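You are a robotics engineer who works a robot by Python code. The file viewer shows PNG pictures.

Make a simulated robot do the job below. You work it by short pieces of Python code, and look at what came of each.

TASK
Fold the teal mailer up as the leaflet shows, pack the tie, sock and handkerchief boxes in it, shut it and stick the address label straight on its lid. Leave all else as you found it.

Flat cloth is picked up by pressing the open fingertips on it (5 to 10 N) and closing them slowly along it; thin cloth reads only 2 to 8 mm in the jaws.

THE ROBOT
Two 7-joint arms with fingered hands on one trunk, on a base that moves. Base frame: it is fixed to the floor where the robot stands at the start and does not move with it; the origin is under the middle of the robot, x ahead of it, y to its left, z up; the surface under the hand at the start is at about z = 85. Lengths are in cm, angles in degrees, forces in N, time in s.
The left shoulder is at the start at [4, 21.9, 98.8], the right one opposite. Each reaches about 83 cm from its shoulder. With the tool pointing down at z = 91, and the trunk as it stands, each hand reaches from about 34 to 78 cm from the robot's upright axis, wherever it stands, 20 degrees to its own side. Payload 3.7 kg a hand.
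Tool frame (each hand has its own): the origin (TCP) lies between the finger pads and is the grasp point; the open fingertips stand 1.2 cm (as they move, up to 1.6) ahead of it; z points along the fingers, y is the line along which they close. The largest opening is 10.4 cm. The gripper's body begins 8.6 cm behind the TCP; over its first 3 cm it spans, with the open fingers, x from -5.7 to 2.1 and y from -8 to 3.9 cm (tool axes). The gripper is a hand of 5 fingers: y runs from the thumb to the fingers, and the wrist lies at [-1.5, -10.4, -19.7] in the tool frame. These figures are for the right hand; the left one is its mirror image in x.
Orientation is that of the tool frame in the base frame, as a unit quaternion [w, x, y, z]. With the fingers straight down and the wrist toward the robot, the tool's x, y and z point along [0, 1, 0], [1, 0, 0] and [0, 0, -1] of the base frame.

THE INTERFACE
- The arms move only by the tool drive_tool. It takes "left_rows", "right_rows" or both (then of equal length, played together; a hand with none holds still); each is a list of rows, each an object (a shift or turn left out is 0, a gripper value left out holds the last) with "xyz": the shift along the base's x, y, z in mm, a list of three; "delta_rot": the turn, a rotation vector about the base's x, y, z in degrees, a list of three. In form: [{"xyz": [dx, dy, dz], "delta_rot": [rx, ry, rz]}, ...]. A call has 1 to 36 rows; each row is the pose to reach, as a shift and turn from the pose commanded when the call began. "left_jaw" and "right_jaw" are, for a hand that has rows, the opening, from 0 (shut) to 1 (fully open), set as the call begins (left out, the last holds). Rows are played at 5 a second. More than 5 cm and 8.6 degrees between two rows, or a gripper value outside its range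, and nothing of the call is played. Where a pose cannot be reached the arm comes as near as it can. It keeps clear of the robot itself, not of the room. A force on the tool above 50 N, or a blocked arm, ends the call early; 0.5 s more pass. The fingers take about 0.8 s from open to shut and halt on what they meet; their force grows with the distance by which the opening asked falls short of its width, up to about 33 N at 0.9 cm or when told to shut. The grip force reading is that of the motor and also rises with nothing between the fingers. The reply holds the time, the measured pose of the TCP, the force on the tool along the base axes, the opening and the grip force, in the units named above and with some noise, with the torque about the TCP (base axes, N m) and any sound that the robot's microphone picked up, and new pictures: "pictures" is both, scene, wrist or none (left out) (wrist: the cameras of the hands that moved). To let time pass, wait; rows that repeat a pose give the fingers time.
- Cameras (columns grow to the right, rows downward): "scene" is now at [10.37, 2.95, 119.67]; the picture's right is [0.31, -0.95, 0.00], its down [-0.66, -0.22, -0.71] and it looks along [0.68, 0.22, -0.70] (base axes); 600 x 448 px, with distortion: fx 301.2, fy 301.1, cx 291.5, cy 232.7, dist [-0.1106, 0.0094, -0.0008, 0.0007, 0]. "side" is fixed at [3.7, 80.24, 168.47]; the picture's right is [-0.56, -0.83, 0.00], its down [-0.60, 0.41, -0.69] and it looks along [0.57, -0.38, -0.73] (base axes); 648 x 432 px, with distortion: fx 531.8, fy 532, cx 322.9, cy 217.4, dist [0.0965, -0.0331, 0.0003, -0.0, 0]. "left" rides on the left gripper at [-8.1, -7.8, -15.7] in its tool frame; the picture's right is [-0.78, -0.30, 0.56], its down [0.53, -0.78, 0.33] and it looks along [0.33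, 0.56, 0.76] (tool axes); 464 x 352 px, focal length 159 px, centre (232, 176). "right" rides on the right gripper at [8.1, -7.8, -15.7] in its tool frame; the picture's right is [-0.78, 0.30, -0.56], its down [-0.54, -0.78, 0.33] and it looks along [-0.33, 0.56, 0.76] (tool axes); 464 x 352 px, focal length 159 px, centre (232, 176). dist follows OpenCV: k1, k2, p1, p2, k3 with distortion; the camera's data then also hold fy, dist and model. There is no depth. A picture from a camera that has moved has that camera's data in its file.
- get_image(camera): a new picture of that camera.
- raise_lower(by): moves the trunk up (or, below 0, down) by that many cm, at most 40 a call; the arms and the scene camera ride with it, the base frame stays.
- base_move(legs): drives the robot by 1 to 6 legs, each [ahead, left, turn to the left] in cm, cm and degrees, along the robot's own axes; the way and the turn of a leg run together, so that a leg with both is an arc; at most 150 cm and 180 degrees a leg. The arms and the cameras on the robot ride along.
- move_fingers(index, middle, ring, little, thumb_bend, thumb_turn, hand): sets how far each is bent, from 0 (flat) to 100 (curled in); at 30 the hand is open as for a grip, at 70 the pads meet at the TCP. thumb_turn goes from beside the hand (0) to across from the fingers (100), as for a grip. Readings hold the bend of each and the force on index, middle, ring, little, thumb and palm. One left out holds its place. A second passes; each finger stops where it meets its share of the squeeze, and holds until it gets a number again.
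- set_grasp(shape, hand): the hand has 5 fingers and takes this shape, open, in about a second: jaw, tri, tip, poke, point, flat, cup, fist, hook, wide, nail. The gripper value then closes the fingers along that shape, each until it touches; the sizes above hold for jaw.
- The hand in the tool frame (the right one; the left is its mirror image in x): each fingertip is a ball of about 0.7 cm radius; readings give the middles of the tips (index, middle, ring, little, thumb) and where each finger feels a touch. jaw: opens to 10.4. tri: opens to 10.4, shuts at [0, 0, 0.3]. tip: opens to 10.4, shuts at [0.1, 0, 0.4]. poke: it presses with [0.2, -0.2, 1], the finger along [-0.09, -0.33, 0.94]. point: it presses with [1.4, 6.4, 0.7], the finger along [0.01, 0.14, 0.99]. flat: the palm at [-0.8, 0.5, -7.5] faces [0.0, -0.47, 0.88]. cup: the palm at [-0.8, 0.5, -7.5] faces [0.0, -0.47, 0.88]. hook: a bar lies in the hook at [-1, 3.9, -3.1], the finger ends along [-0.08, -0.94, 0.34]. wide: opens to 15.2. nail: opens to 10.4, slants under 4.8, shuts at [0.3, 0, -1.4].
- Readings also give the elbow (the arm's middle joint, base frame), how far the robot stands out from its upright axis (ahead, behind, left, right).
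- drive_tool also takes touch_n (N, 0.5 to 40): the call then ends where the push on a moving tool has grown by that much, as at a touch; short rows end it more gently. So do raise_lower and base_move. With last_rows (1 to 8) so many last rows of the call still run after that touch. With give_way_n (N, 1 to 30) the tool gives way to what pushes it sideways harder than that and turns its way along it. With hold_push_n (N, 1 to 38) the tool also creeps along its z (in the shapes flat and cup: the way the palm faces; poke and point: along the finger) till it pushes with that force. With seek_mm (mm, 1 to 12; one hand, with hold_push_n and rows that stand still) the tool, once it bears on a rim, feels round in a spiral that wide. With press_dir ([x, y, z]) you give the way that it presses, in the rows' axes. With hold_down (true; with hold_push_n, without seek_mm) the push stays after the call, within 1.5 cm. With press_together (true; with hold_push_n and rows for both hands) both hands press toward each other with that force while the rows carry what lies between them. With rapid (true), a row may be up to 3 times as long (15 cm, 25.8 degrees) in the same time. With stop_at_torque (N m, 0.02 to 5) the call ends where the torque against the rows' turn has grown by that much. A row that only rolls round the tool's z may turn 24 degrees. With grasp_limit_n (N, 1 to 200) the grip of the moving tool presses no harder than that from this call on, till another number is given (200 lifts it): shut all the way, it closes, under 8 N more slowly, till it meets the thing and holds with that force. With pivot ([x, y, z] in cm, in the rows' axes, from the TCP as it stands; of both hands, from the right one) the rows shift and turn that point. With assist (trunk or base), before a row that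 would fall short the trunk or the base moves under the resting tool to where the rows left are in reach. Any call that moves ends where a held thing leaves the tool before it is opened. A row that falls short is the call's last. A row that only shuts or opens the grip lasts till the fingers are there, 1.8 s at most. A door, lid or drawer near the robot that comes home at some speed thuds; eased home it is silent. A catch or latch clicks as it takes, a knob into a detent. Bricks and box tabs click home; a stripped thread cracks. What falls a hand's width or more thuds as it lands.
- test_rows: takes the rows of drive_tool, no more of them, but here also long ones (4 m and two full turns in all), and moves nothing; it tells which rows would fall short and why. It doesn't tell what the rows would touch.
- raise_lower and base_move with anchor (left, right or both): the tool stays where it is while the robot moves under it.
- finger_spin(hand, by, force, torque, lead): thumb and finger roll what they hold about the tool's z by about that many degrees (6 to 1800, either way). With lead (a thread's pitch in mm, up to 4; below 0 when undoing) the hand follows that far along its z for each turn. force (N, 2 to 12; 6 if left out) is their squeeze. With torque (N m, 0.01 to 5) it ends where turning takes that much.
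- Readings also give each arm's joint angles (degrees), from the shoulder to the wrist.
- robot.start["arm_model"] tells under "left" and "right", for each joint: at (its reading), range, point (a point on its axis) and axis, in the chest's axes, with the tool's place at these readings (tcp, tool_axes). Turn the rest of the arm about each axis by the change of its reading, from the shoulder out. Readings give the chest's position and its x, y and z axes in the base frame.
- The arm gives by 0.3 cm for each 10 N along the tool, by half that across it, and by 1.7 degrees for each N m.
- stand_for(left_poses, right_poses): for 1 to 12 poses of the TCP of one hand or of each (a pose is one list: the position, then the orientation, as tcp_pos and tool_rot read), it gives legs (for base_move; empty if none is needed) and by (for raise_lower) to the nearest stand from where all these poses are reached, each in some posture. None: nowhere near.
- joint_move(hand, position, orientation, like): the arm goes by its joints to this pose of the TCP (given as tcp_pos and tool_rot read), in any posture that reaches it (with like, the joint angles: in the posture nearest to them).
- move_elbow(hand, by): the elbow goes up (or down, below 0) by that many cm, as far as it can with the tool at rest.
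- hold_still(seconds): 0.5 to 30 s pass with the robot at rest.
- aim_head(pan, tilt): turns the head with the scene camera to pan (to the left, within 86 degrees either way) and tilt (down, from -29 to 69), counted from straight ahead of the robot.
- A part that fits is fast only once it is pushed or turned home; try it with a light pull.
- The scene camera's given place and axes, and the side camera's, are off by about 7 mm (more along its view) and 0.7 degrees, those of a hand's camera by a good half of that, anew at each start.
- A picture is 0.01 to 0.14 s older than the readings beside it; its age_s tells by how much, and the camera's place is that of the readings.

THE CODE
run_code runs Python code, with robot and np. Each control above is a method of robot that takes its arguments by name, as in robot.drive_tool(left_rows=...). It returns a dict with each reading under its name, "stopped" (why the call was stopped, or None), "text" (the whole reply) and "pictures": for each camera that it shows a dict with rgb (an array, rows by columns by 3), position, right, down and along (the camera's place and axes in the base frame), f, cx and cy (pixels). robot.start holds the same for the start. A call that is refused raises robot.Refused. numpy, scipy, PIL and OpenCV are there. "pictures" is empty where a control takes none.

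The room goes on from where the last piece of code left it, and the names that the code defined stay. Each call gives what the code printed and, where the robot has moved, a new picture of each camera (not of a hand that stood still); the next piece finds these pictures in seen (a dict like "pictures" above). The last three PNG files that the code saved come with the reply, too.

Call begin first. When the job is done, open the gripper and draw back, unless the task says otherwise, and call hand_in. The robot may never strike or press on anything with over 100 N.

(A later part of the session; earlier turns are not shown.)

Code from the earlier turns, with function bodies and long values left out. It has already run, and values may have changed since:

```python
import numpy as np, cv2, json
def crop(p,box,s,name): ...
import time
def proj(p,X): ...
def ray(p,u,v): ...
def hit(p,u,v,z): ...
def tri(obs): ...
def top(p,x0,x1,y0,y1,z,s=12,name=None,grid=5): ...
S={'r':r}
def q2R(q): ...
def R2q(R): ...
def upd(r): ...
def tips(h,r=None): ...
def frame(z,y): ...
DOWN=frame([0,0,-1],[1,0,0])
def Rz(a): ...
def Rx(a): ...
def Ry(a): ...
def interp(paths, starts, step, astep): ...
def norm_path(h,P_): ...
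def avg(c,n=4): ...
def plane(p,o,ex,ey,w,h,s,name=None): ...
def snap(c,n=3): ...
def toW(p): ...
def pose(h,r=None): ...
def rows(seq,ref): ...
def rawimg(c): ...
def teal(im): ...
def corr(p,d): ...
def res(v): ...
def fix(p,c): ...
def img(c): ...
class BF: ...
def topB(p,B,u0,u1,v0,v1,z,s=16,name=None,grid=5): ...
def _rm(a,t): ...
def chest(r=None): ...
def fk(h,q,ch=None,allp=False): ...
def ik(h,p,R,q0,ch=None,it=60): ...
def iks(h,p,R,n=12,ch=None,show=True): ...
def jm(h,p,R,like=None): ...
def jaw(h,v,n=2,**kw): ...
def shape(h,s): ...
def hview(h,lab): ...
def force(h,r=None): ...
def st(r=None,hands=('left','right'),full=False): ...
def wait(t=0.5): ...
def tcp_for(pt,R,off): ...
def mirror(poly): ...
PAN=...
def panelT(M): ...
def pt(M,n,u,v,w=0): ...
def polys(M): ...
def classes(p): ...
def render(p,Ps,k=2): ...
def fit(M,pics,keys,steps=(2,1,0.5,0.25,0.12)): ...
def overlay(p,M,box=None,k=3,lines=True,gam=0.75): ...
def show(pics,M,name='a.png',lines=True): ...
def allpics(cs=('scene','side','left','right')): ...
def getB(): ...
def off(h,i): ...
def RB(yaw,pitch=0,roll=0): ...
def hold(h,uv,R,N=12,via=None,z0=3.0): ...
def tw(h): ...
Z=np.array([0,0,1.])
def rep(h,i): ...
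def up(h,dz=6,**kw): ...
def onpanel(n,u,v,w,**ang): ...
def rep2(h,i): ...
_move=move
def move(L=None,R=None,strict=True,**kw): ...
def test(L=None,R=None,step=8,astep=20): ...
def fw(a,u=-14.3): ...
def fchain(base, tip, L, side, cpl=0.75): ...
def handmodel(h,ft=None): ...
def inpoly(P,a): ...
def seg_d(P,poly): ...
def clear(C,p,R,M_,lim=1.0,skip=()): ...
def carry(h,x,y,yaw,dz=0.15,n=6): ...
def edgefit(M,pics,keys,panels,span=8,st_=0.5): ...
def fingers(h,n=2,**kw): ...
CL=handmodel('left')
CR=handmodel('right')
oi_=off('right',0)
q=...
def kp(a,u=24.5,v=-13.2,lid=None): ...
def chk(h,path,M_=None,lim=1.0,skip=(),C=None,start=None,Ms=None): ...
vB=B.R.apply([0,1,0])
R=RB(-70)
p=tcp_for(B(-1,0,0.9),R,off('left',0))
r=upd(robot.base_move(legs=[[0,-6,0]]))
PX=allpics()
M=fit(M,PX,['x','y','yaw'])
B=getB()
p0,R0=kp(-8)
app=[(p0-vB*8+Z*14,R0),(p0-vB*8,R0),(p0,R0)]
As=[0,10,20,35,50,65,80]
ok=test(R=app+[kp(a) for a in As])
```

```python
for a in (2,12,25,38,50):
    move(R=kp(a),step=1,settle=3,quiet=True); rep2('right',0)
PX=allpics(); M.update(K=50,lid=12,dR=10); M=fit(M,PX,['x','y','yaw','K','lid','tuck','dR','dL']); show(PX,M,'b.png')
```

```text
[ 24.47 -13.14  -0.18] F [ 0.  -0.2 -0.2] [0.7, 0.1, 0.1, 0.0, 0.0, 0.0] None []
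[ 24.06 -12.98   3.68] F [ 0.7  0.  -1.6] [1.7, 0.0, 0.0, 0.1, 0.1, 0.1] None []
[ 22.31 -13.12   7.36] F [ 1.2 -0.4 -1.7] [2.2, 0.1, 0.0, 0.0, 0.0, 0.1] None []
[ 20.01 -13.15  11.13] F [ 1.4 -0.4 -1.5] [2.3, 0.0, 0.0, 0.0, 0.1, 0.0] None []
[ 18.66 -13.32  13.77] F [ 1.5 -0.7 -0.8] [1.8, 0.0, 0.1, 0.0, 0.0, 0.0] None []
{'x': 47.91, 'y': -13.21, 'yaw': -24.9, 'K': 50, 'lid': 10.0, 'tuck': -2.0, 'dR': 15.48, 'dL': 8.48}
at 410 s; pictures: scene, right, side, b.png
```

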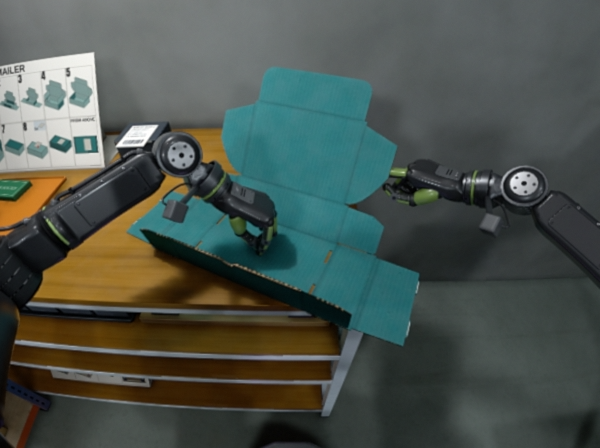

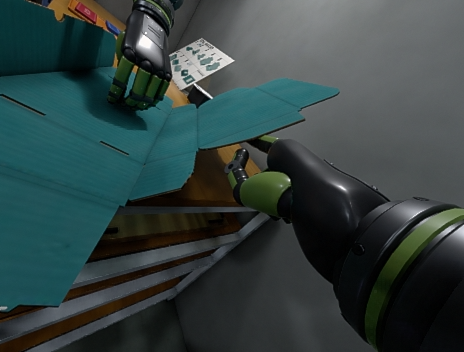

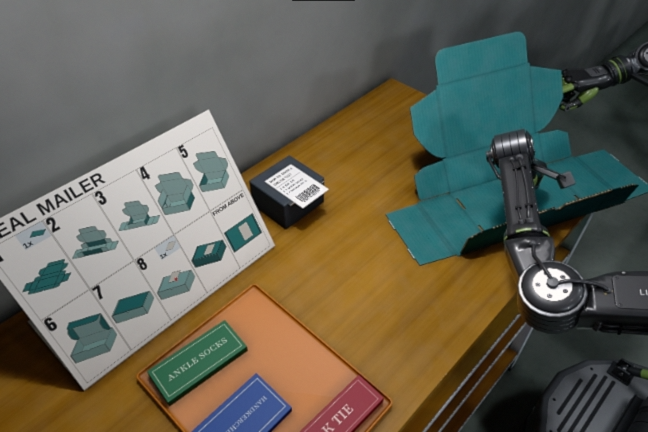

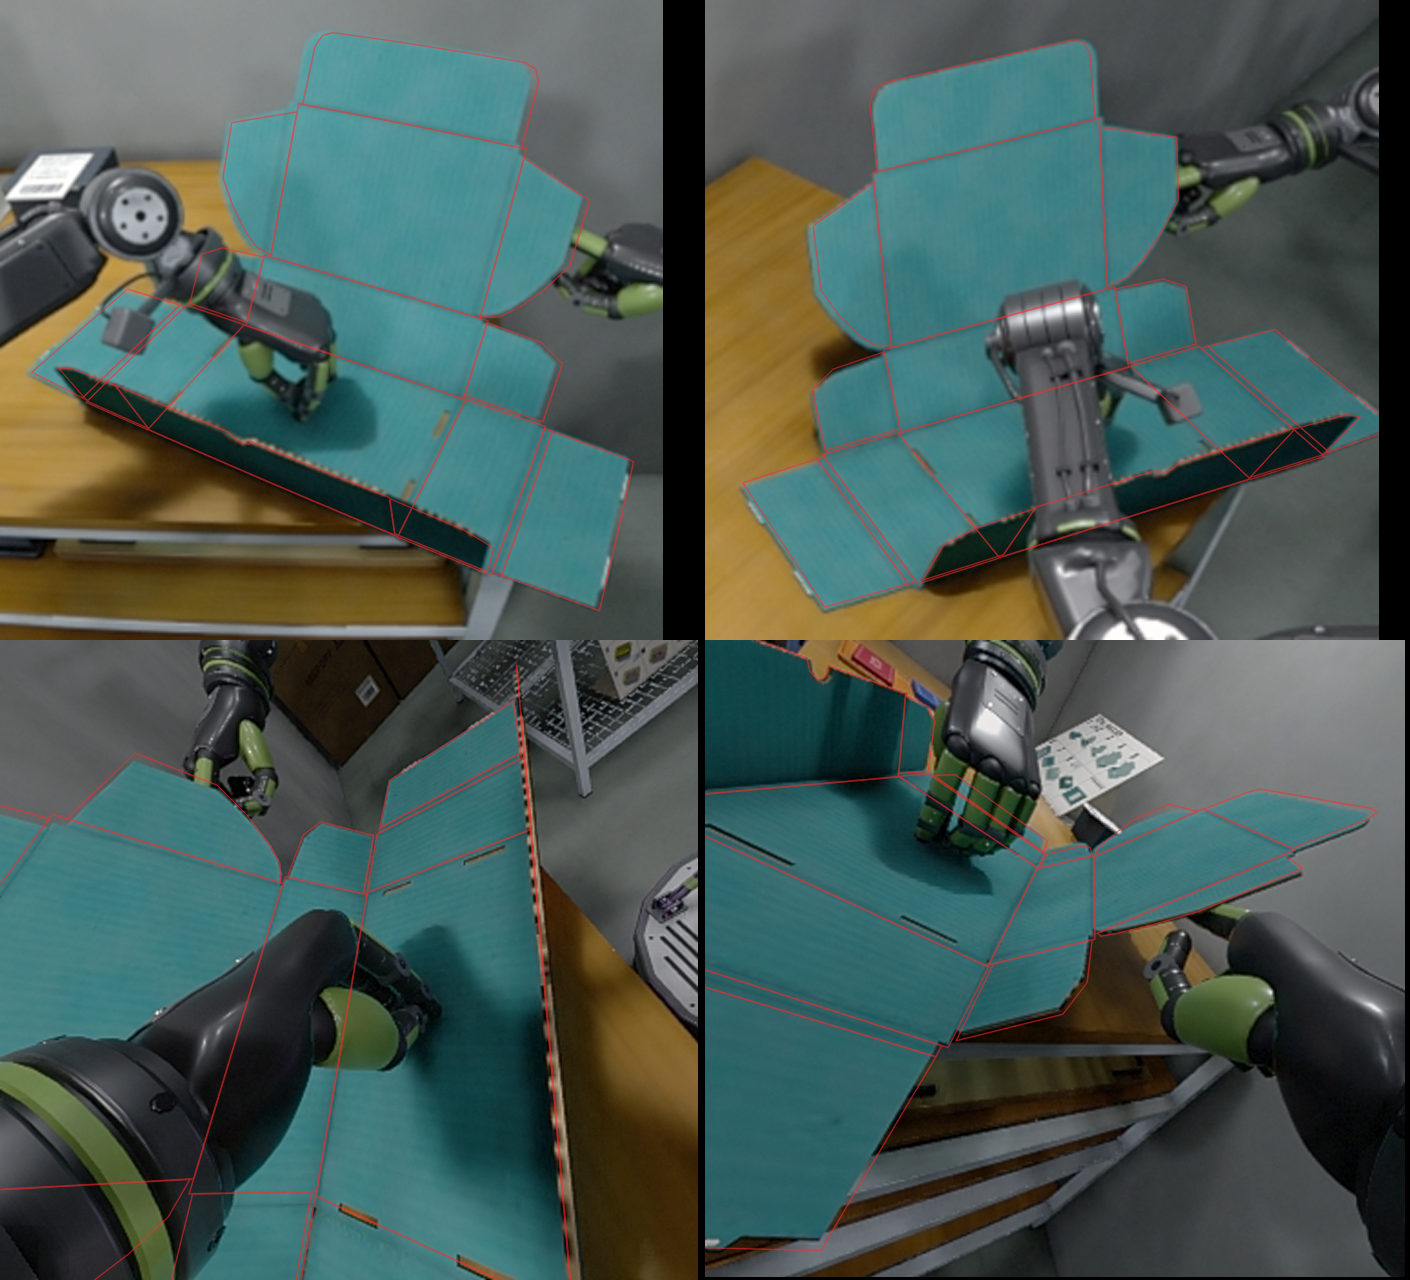

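```python
for a in (62,73,84):
    move(R=kp(a),step=1,settle=3,quiet=True); rep2('right',0)
for a in (70,58,46,36):
    move(R=kp(a,lid=np.interp(a,[46,84],[0,14])),step=1,settle=3,quiet=True); rep2('right',0)
RC=('scene','left','right')
PX=allpics(RC); M.update(K=45,lid=0,dR=5,dL=0); M=fit(M,PX,['x','y','yaw','K','lid','tuck','dR','dL']); show(PX+[img('side')],M,'b.png')
```

```text
[ 14.61 -13.55  15.58] F [ 1.3 -0.6 -0.8] [2.0, 0.0, 0.0, 0.0, 0.0, 0.0] None []
[ 12.01 -13.35  16.15] F [ 1.6 -0.9 -0.2] [1.5, 0.1, 0.0, 0.1, 0.0, 0.0] None []
STOPPED: stopped in row 3 (right hand): the held thing left the tool; the commanded pose is now the measured one
  > left_still pressing with: 18
  > right_touch: [[1.88, 8.54, -3.66], -, -, -, -]
left p [ 47.46 -12.12  86.44] z [ 0.   -0.01 -1.  ] y [ 0.01 -1.    0.01] F [-0.4 -1.8 16.7] w 0.01 ff [0.1, 0.0, 0.1, 0.1, 0.0, 0.0]
   j [71.7, 34.8, -67.5, 89.4, 98.8, -71.8, -40.9] elb [ 29.  19. 101.] bend [71.0, 72.0, 71.0, 71.0, 75.0, 100.0] tips [[46.8, -12.4, 86.2], [48.6, -12.0, 86.2], [50.3, -12.5, 86.4], [51.7, -12.7, 87.7], [47.7, -12.5, 86.6]]
right p [ 49.25 -36.58  94.51] z [ 0.25  0.38 -0.89] y [0.49 0.74 0.46] F [ 0.7 -0.6 -0.6] w 4.57 ff [1.6, 0.0, 0.0, 0.0, 0.0, 0.1]
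   j [67.2, 66.4, -63.7, 107.6, 109.6, -37.7, -29.5] elb [ 16. -69. 104.] bend [2.0, 100.0, 100.0, 100.0, 100.0, 81.0] tips [[52.4, -29.9, 100.8], [48.3, -39.8, 99.4], [49.2, -41.0, 99.7], [50.2, -41.9, 99.9], [48.2, -34.0, 99.3]]
Traceback (most recent call last):
  File "code43", line 3, in <module>
    move(R=kp(a),step=1,settle=3,quiet=True); rep2('right',0)
    ~~~~^^^^^^^^^^^^^^^^^^^^^^^^^^^^^^^^^^^^
  File "code30", line 6, in move
    st(r,full=True); raise Exception('move fell short or stopped')
                     ^^^^^^^^^^^^^^^^^^^^^^^^^^^^^^^^^^^^^^^^^^^^^
Exception: move fell short or stopped
at 415 s; pictures: scene, right, side
```

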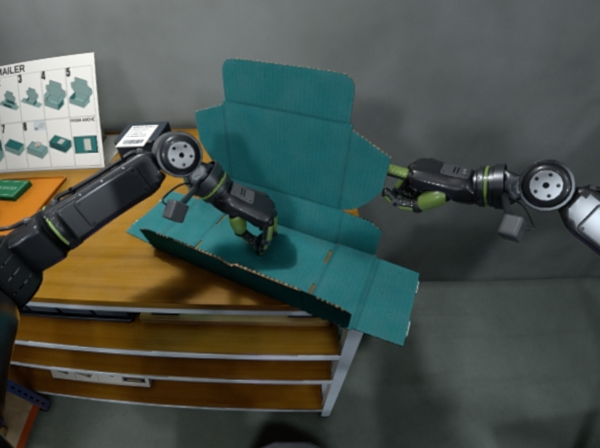

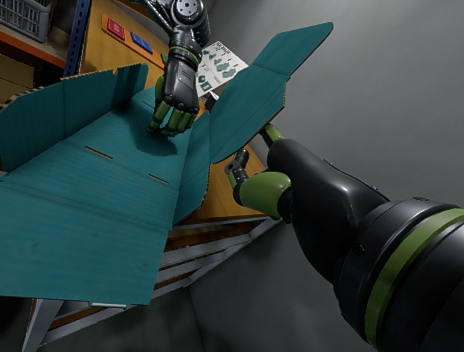

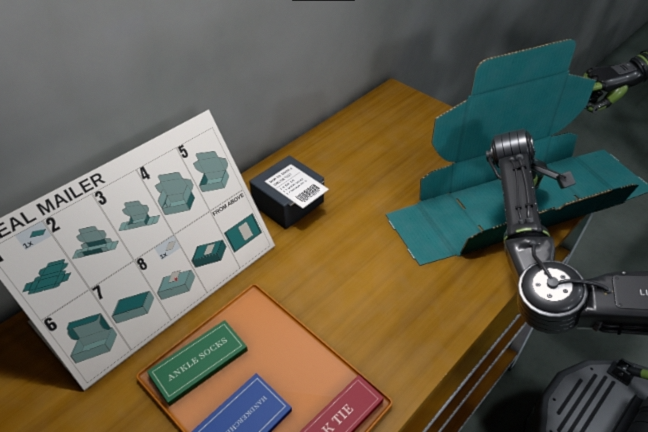

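```python
def push(h,w,**kw):
    k='L' if h=='left' else 'R'
    for i in range(4):
        r=_move(**{k:w},quiet=True,**kw)
        if r['stopped'] and 'held thing' in r['stopped']: continue
        if r['stopped'] or 'out of reach' in r['text']: st(r,full=True); raise Exception('short')
        return r
push('right',kp(84),step=1,settle=3); rep2('right',0)
for a in (70,58,46,36):
    push('right',kp(a,lid=np.interp(a,[46,84],[0,14])),step=1,settle=3); rep2('right',0)
RC=('scene','left','right')
PX=allpics(RC); M.update(K=45,lid=0,dR=5,dL=0); M=fit(M,PX,['x','y','yaw','K','lid','tuck','dR','dL']); show(PX+[img('side')],M,'b.png')
```

```text
[ 10.   -13.58  16.29] F [ 0.8 -0.9 -1.5] [1.1, 0.0, 0.0, 0.1, 0.0, 0.1] stopped in row 2 (right hand): the held thing left the tool; the commanded pose is now the measured one []
[ 12.51 -13.55  14.57] F [ 0.6 -0.2 -0. ] [0.6, 0.0, 0.0, 0.0, 0.0, 0.0] None []
[ 17.02 -13.46  14.74] F [-0.  -0.2 -0. ] [0.2, 0.1, 0.1, 0.0, 0.0, 0.0] None []
[ 20.22 -13.5   11.33] F [ 0.  -0.2  0. ] [0.0, 0.1, 0.0, 0.1, 0.0, 0.0] None []
[ 21.88 -13.37   9.  ] F [-0.   0.1 -0.2] [0.1, 0.0, 0.0, 0.0, 0.0, 0.1] None []
{'x': 47.67, 'y': -14.11, 'yaw': -25.3, 'K': 53.96, 'lid': 7.04, 'tuck': -13.44, 'dR': 1.56, 'dL': 46.96}
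at 431 s; pictures: scene, right, side, b.png
```

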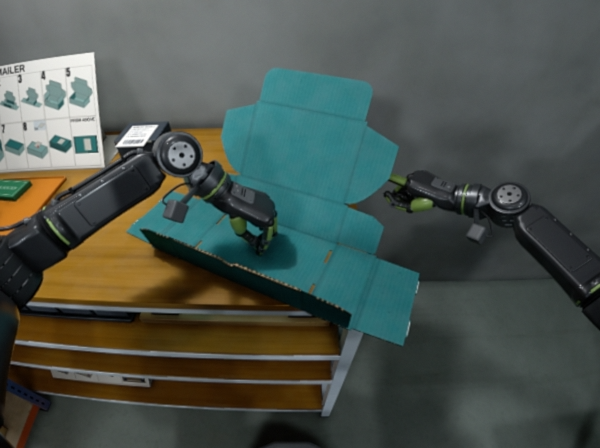

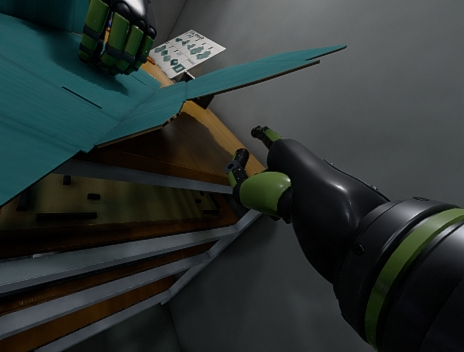

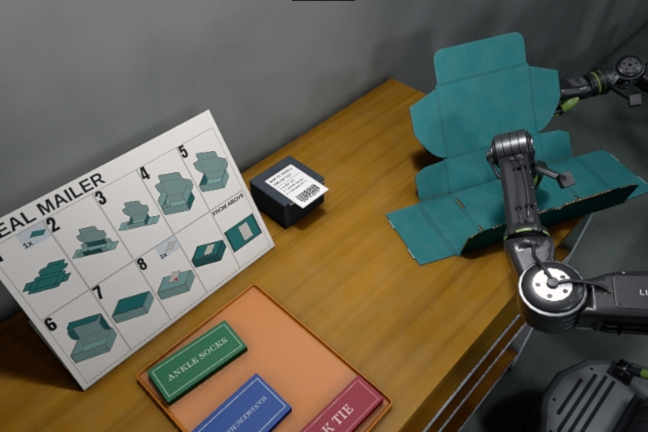

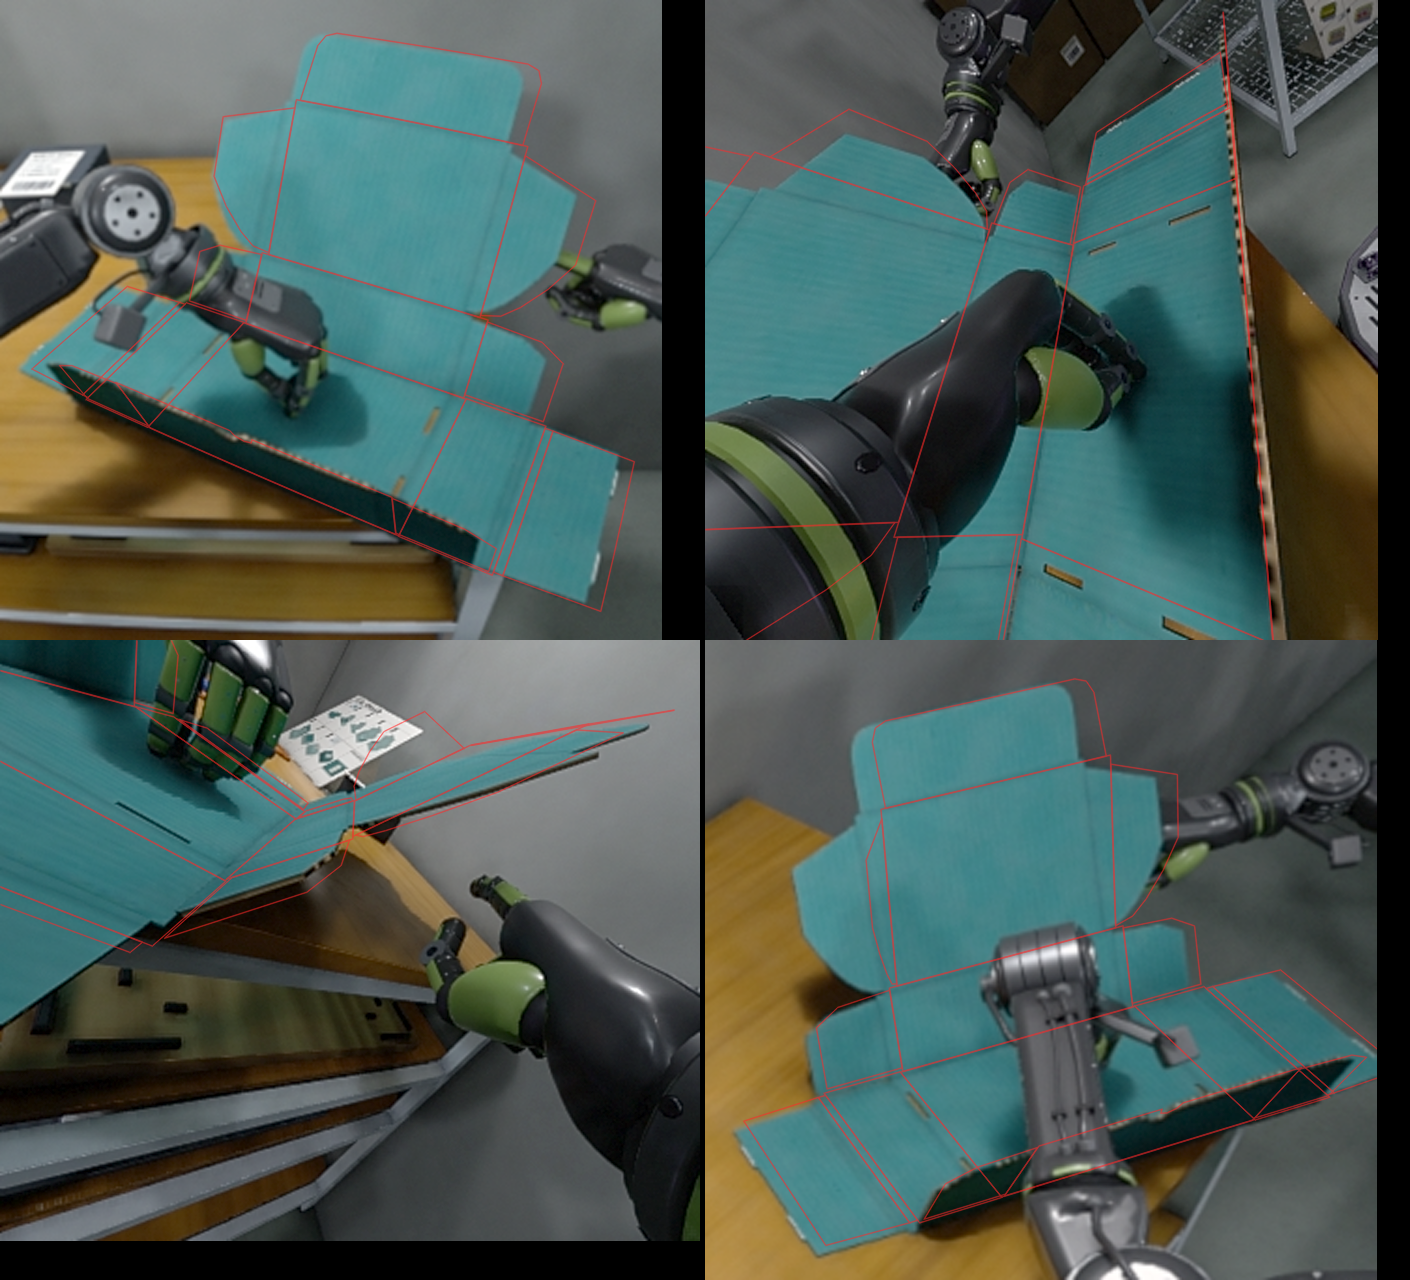

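```python
def robot_spheres(r=None):
    r=r or S['r']; out=[]
    for h in ('left','right'):
        C=handmodel(h,r[h+'_fingertips']); p,R=pose(h,r); out.append(np.c_[R.apply(C[:,:3])+p,C[:,3]+0.35,np.full(len(C),h=='right'),C[:,4]])
        P_=fk(h,r[h+'_joint angles'],chest(r),True)[2]
        for a,b,rad in ((P_[1],P_[3],6.5),(P_[3],P_[5],5.5)):
            out.append(np.array([(*(a+(b-a)*t),rad,h=='right',8) for t in np.linspace(0,1,14)]))
    return np.vstack(out)
_rays={}
def robmask(p):
    H,Wd=p['rgb'].shape[:2]; c=p['cam']
    if c not in _rays:
        q=dict(p,right=np.array([1.,0,0]),down=np.array([0,1.,0]),along=np.array([0,0,1.]))
        _rays[c]=np.array([[ray(q,u+1.5,v+1.5) for u in range(0,Wd,4)] for v in range(0,H,4)],np.float32)
    Sp=p['rob']
    if c in ('left','right'): Sp=Sp[~((Sp[:,4]==(c=='right'))&(Sp[:,5]==7))]
    X=((Sp[:,:3]-p['position'])@np.stack([p['right'],p['down'],p['along']],1)).astype(np.float32); d2=(X*X).sum(1); ok=d2>Sp[:,3]**2
    t=_rays[c]@X[ok].T; m=((t>0)&(d2[ok]-t*t<Sp[ok,3]**2)).any(-1)
    return cv2.resize(m.astype(np.uint8),(Wd,H),interpolation=cv2.INTER_NEAREST)>0
SOFF=np.zeros(3)
def img(c):
    p=fix(robot.get_image(camera=c)['pictures'][c],c); p['rob']=robot_spheres()
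    if c=='side': p['position']=p['position']+SOFF
    return p
def clipnear(p,X,zn=1.5):
    z=(X-p['position'])@p['along']
    if z.min()>=zn: return X
    o=[]
    for i in range(len(X)):
        j=(i+1)%len(X)
        if z[i]>=zn: o.append(X[i])
        if (z[i]>=zn)!=(z[j]>=zn): o.append(X[i]+(X[j]-X[i])*(zn-z[i])/(z[j]-z[i]))
    return np.array(o).reshape(-1,3)
def render(p,Ps,k=2):
    m=np.zeros((p['rgb'].shape[0]*k,p['rgb'].shape[1]*k),np.uint8)
    for n,X in Ps.items():
        X=clipnear(p,X)
        if len(X)<3: continue
        cv2.fillPoly(m,[np.round(((proj(p,X)+0.5)*k-0.5)*16).astype(np.int32)],1,cv2.LINE_8,4)
    return m
def classes(p):
    im=cv2.GaussianBlur(p['rgb'],(0,0),0.6).astype(np.float32)+2; r_,g,b=im[...,0],im[...,1],im[...,2]; sm=r_+g+b
    t=((g+b)/2-r_)/sm; te=(t>0.10)&(np.abs(g-b)/sm<0.10)&(sm>30)
    return te,(sm<45)
def wmap(p):
    te,dark=classes(p); w=np.where(te,-1.0,np.where(robmask(p)|dark,0.0,1.0)).astype(np.float32)
    return cv2.resize(w,None,fx=2,fy=2,interpolation=cv2.INTER_LINEAR)*(0.4 if p['cam'] in ('left','right') else 1)
def fit(M,pics,keys,steps=(2,1,0.5,0.25,0.12),prior=0.3):
    W=[wmap(p) for p in pics]; M0=dict(M)
    def cost(M):
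        Ps=polys(M); c=sum(prior*(M.get(k,0)-M0.get(k,0))**2 for k in keys if k in PAN)
        for p,w in zip(pics,W):
            if p['cam']=='side': p=dict(p,position=p['position']+np.array([M.get('sx',0),M.get('sy',0),0]))
            c+=float((w*render(p,Ps)).sum())
        return c
    M=dict(M); c=cost(M); dirs=[{k:1} for k in keys]+[{k:1,n:-1} for k in keys for n in keys if n in PAN and PAN[n][0]==k]
    for s_ in steps:
        for rep in range(5):
            ch=False
            for dd in dirs:
                for sg in (1,-1):
                    while True:
                        N=dict(M)
                        for k,f in dd.items(): N[k]=float(M.get(k,0)+sg*f*s_*{'x':0.4,'y':0.4,'yaw':0.8,'dz':0.3,'sx':.3,'sy':.3}.get(k,4))
                        c2=cost(N)
                        if c2<c: M,c,ch=N,c2,True
                        else: break
            if not ch: break
    print({k:round(M.get(k,0),1) for k in keys})
    if 'sx' in M:
        d=np.array([M.pop('sx'),M.pop('sy',0),0]); SOFF[:]+=d
        for p in pics:
            if p['cam']=='side': p['position']=p['position']+d
    return M
fingers('right',index=0,middle=100,ring=100,little=100,thumb_bend=50,thumb_turn=100)
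PX=allpics(); M.update(x=47.9,y=-13,yaw=-24.7,K=54,lid=3,tuck=0,dR=3,dL=0); t0=time.time()
M=fit(M,PX,['x','y','yaw','sx','sy','K','lid','tuck','dR','dL']); print(time.time()-t0); show(PX,M,'b.png'); B=getB()
As=[50,70,90,110,125,135]
chk('right',[kp(a) for a in As],Ms=[{'K':a,'lid':12} for a in As],lim=1.5,skip=('lid',)); print(test(R=[kp(a) for a in As]))
R=RB(-55); p=tcp_for(B(0,24.5,0.9),R,off('left',0)); print(ik('left',p,R,S['r']['left_joint angles']),clear(handmodel('left'),p,R,{**M,'K':135,'lid':15},2))
```

```text
[[1.21, 9.67, -2.49], [-1.02, -0.67, -5.8], [-2.43, -1.07, -6.34], [-3.74, -1.02, -6.62], [-0.06, -3.41, 0.31]] [0.0, 100.0, 100.0, 100.0, 58.0, 99.0]
{'x': 48.1, 'y': -13, 'yaw': -24.7, 'sx': 0.1, 'sy': -0.1, 'K': 54, 'lid': 2.5, 'tuck': -5.0, 'dR': 7.5, 'dL': 1.5}
7.8615922927856445
  seg 0 {'index/dR': -0.8}
  seg 1 {'index/dR': -0.8}
  seg 2 {'index/dR': -0.3}
  seg 3 {'index/dR': -0.2}
  seg 4 {'index/dR': -0.2}
  seg 5 {'index/dR': -0.1}
True
(array([ 76.08,  35.59, -58.9 ,  42.78, 101.53, -87.52, -75.57]), np.float64(2.977767447166354e-14)) ['index/iL -0.1', 'middle/iL -0.1', 'ring/iL 0.1', 'little/iL 1.4', 'thumb/iL 0.4', 'index/table 0.1']
at 432 s; pictures: scene, right, side, b.png
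```

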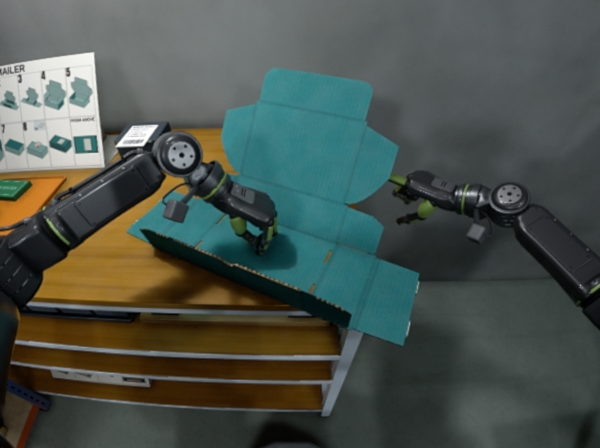

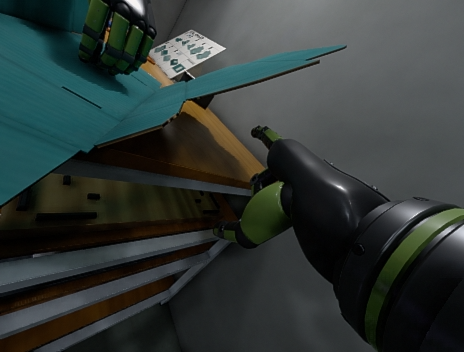

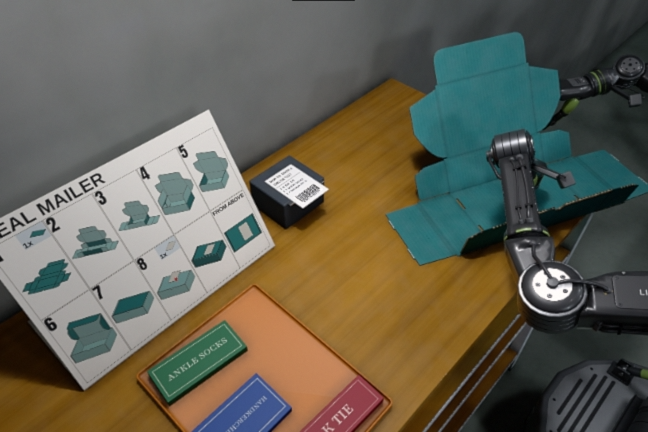

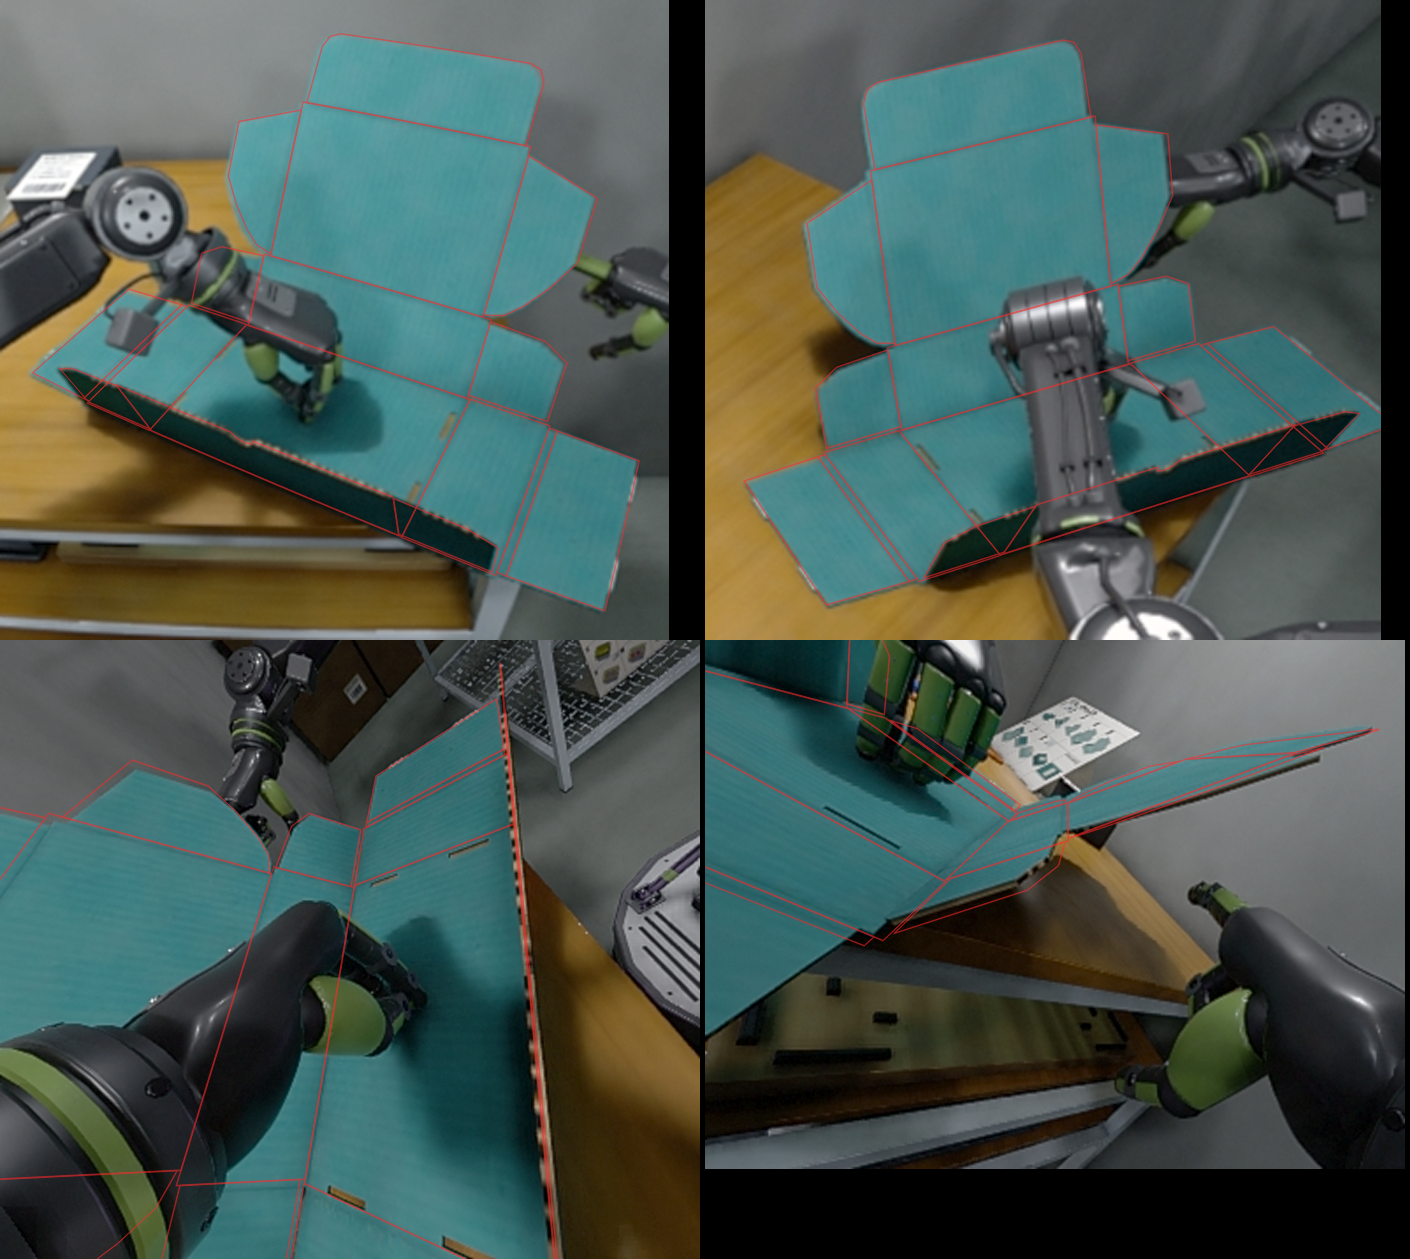

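```python
up('left',10)
hold('left',(-1,23.5),RB(-45),N=22,via=[(B(-2,12,13),RB(-55)),(B(-1,23.5,12),RB(-45))])
for a in (55,70,85,100,112):
    push('right',kp(a,lid=10),step=1,settle=3); rep2('right',0)
PX=allpics(); M.update(K=112,lid=10,dR=12); M=fit(M,PX,['x','y','yaw','K','lid','tuck','dR']); show(PX,M,'b.png')
```

```text
> left_still pressing with: 22
left p [57.61  8.94 86.4 ] z [ 0.01 -0.01 -1.  ] y [ 0.35 -0.94  0.01] F [-1.  -0.7 17.6] w 0.01 ff [0.0, 0.0, 0.0, 0.0, 0.1, 0.1]
   j [72.7, 43.7, -61.2, 59.9, 102.8, -77.3, -59.3] elb [ 26.  24. 103.] bend [72.0, 72.0, 71.0, 71.0, 76.0, 100.0] tips [[57.0, 8.6, 86.1], [58.7, 9.5, 86.2], [60.4, 9.5, 86.3], [61.8, 9.9, 87.7], [58.0, 8.6, 86.7]]
[ 17.17 -13.2   13.89] F [-0.2  0.  -0.2] [0.1, 0.0, 0.0, 0.0, 0.0, 0.1] None []
[ 13.44 -12.95  16.  ] F [ 0.4 -0.4 -0.3] [0.6, 0.0, 0.1, 0.0, 0.0, 0.1] None []
[  9.34 -12.97  17.2 ] F [ 1.1 -0.2 -0.3] [0.8, 0.0, 0.0, 0.1, 0.0, 0.1] None []
[  5.58 -13.02  16.29] F [ 1.1 -0.2  0.3] [0.9, 0.0, 0.0, 0.0, 0.1, 0.1] None []
[  0.84 -12.95  15.87] F [ 1.2 -0.3  0.3] [0.9, 0.1, 0.0, 0.0, 0.1, 0.0] None []
{'x': 48.0, 'y': -12.8, 'yaw': -24.8, 'K': 104.0, 'lid': 17.0, 'tuck': -12.2, 'dR': 8.0}
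at 454 s; pictures: scene, right, left, side, b.png
```

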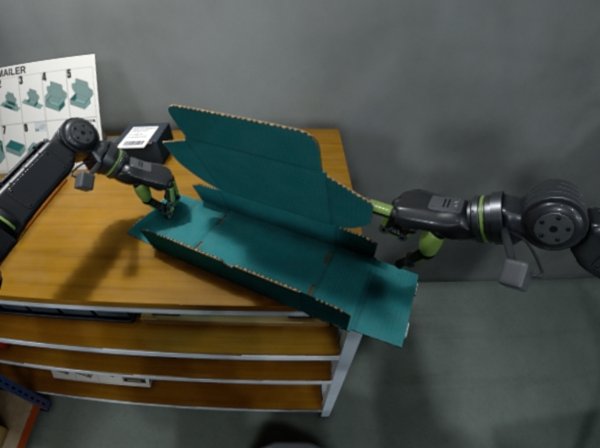

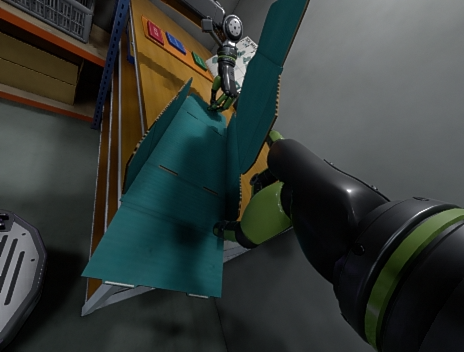

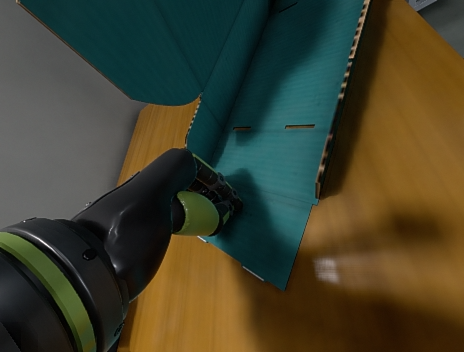

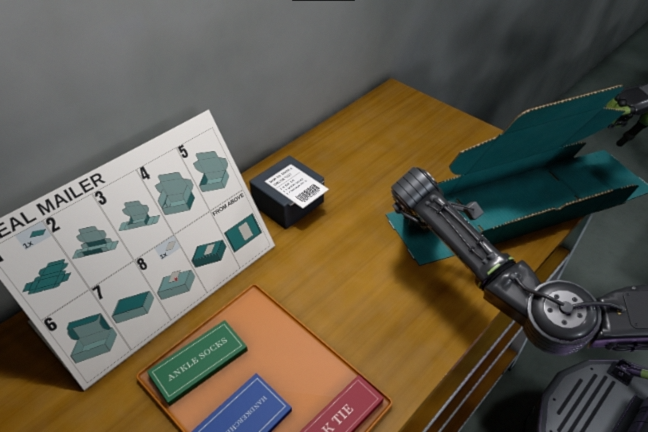

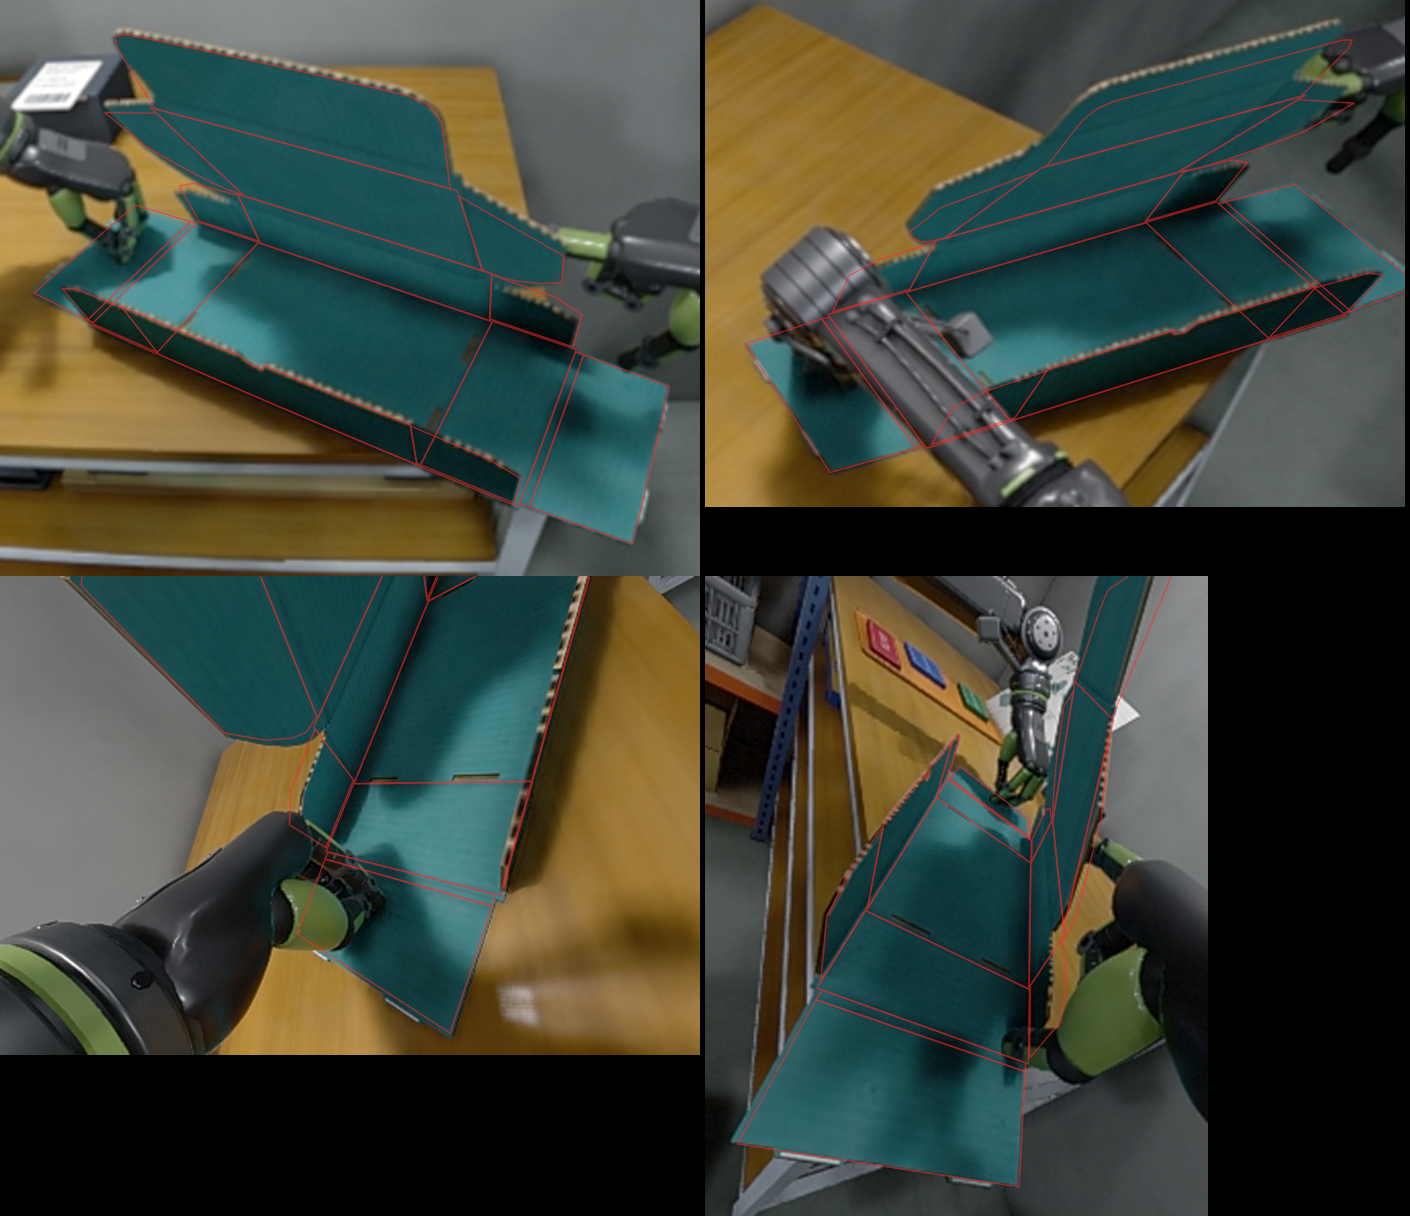

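```python
for a in (122,132):
    push('right',kp(a,lid=10),step=1,settle=3); rep2('right',0)
PX1=allpics()
for a in (120,105,92,78):
    push('right',kp(a,lid=np.interp(a,[92,132],[0,10])),step=1,settle=3); rep2('right',0)
N=fit({**M,'K':128,'lid':10,'tuck':0},PX1,['K','lid']); show(PX1,N,'a.png')
PX=allpics(); M.update(K=95,lid=2,dR=5,tuck=0); M=fit(M,PX,['x','y','yaw','K','lid','tuck','dR']); M=edgefit(M,PX,['K'],['K','eKL','eKR']); show(PX,M,'b.png')
```

```text
[ -1.07 -12.6   14.52] F [ 1.  -0.5  0.5] [0.9, 0.1, 0.0, 0.0, 0.1, 0.0] None []
[ -4.37 -13.42  10.83] F [0.5 0.1 1.2] [1.6, 0.0, 0.1, 0.0, 0.1, 0.1] None []
[ -0.13 -12.82  15.04] F [ 0.5 -0.1  0.5] [0.6, 0.0, 0.1, 0.0, 0.1, 0.0] None []
[  4.21 -13.1   16.11] F [ 0.2 -0.1 -0.1] [0.1, 0.1, 0.0, 0.0, 0.0, 0.1] None []
[  8.24 -13.02  16.38] F [-0.1 -0.1 -0.2] [0.0, 0.0, 0.1, 0.0, 0.0, 0.0] None []
[ 12.17 -13.01  15.94] F [0.3 0.2 0.1] [0.1, 0.0, 0.0, 0.0, 0.0, 0.0] None []
{'K': 135.0, 'lid': 9.0}
{'x': 48.0, 'y': -12.8, 'yaw': -25.3, 'K': 102.0, 'lid': 2.0, 'tuck': -3.1, 'dR': 3.0}
edge {'K': 103.0}
at 468 s; pictures: scene, right, side, a.png, b.png
```

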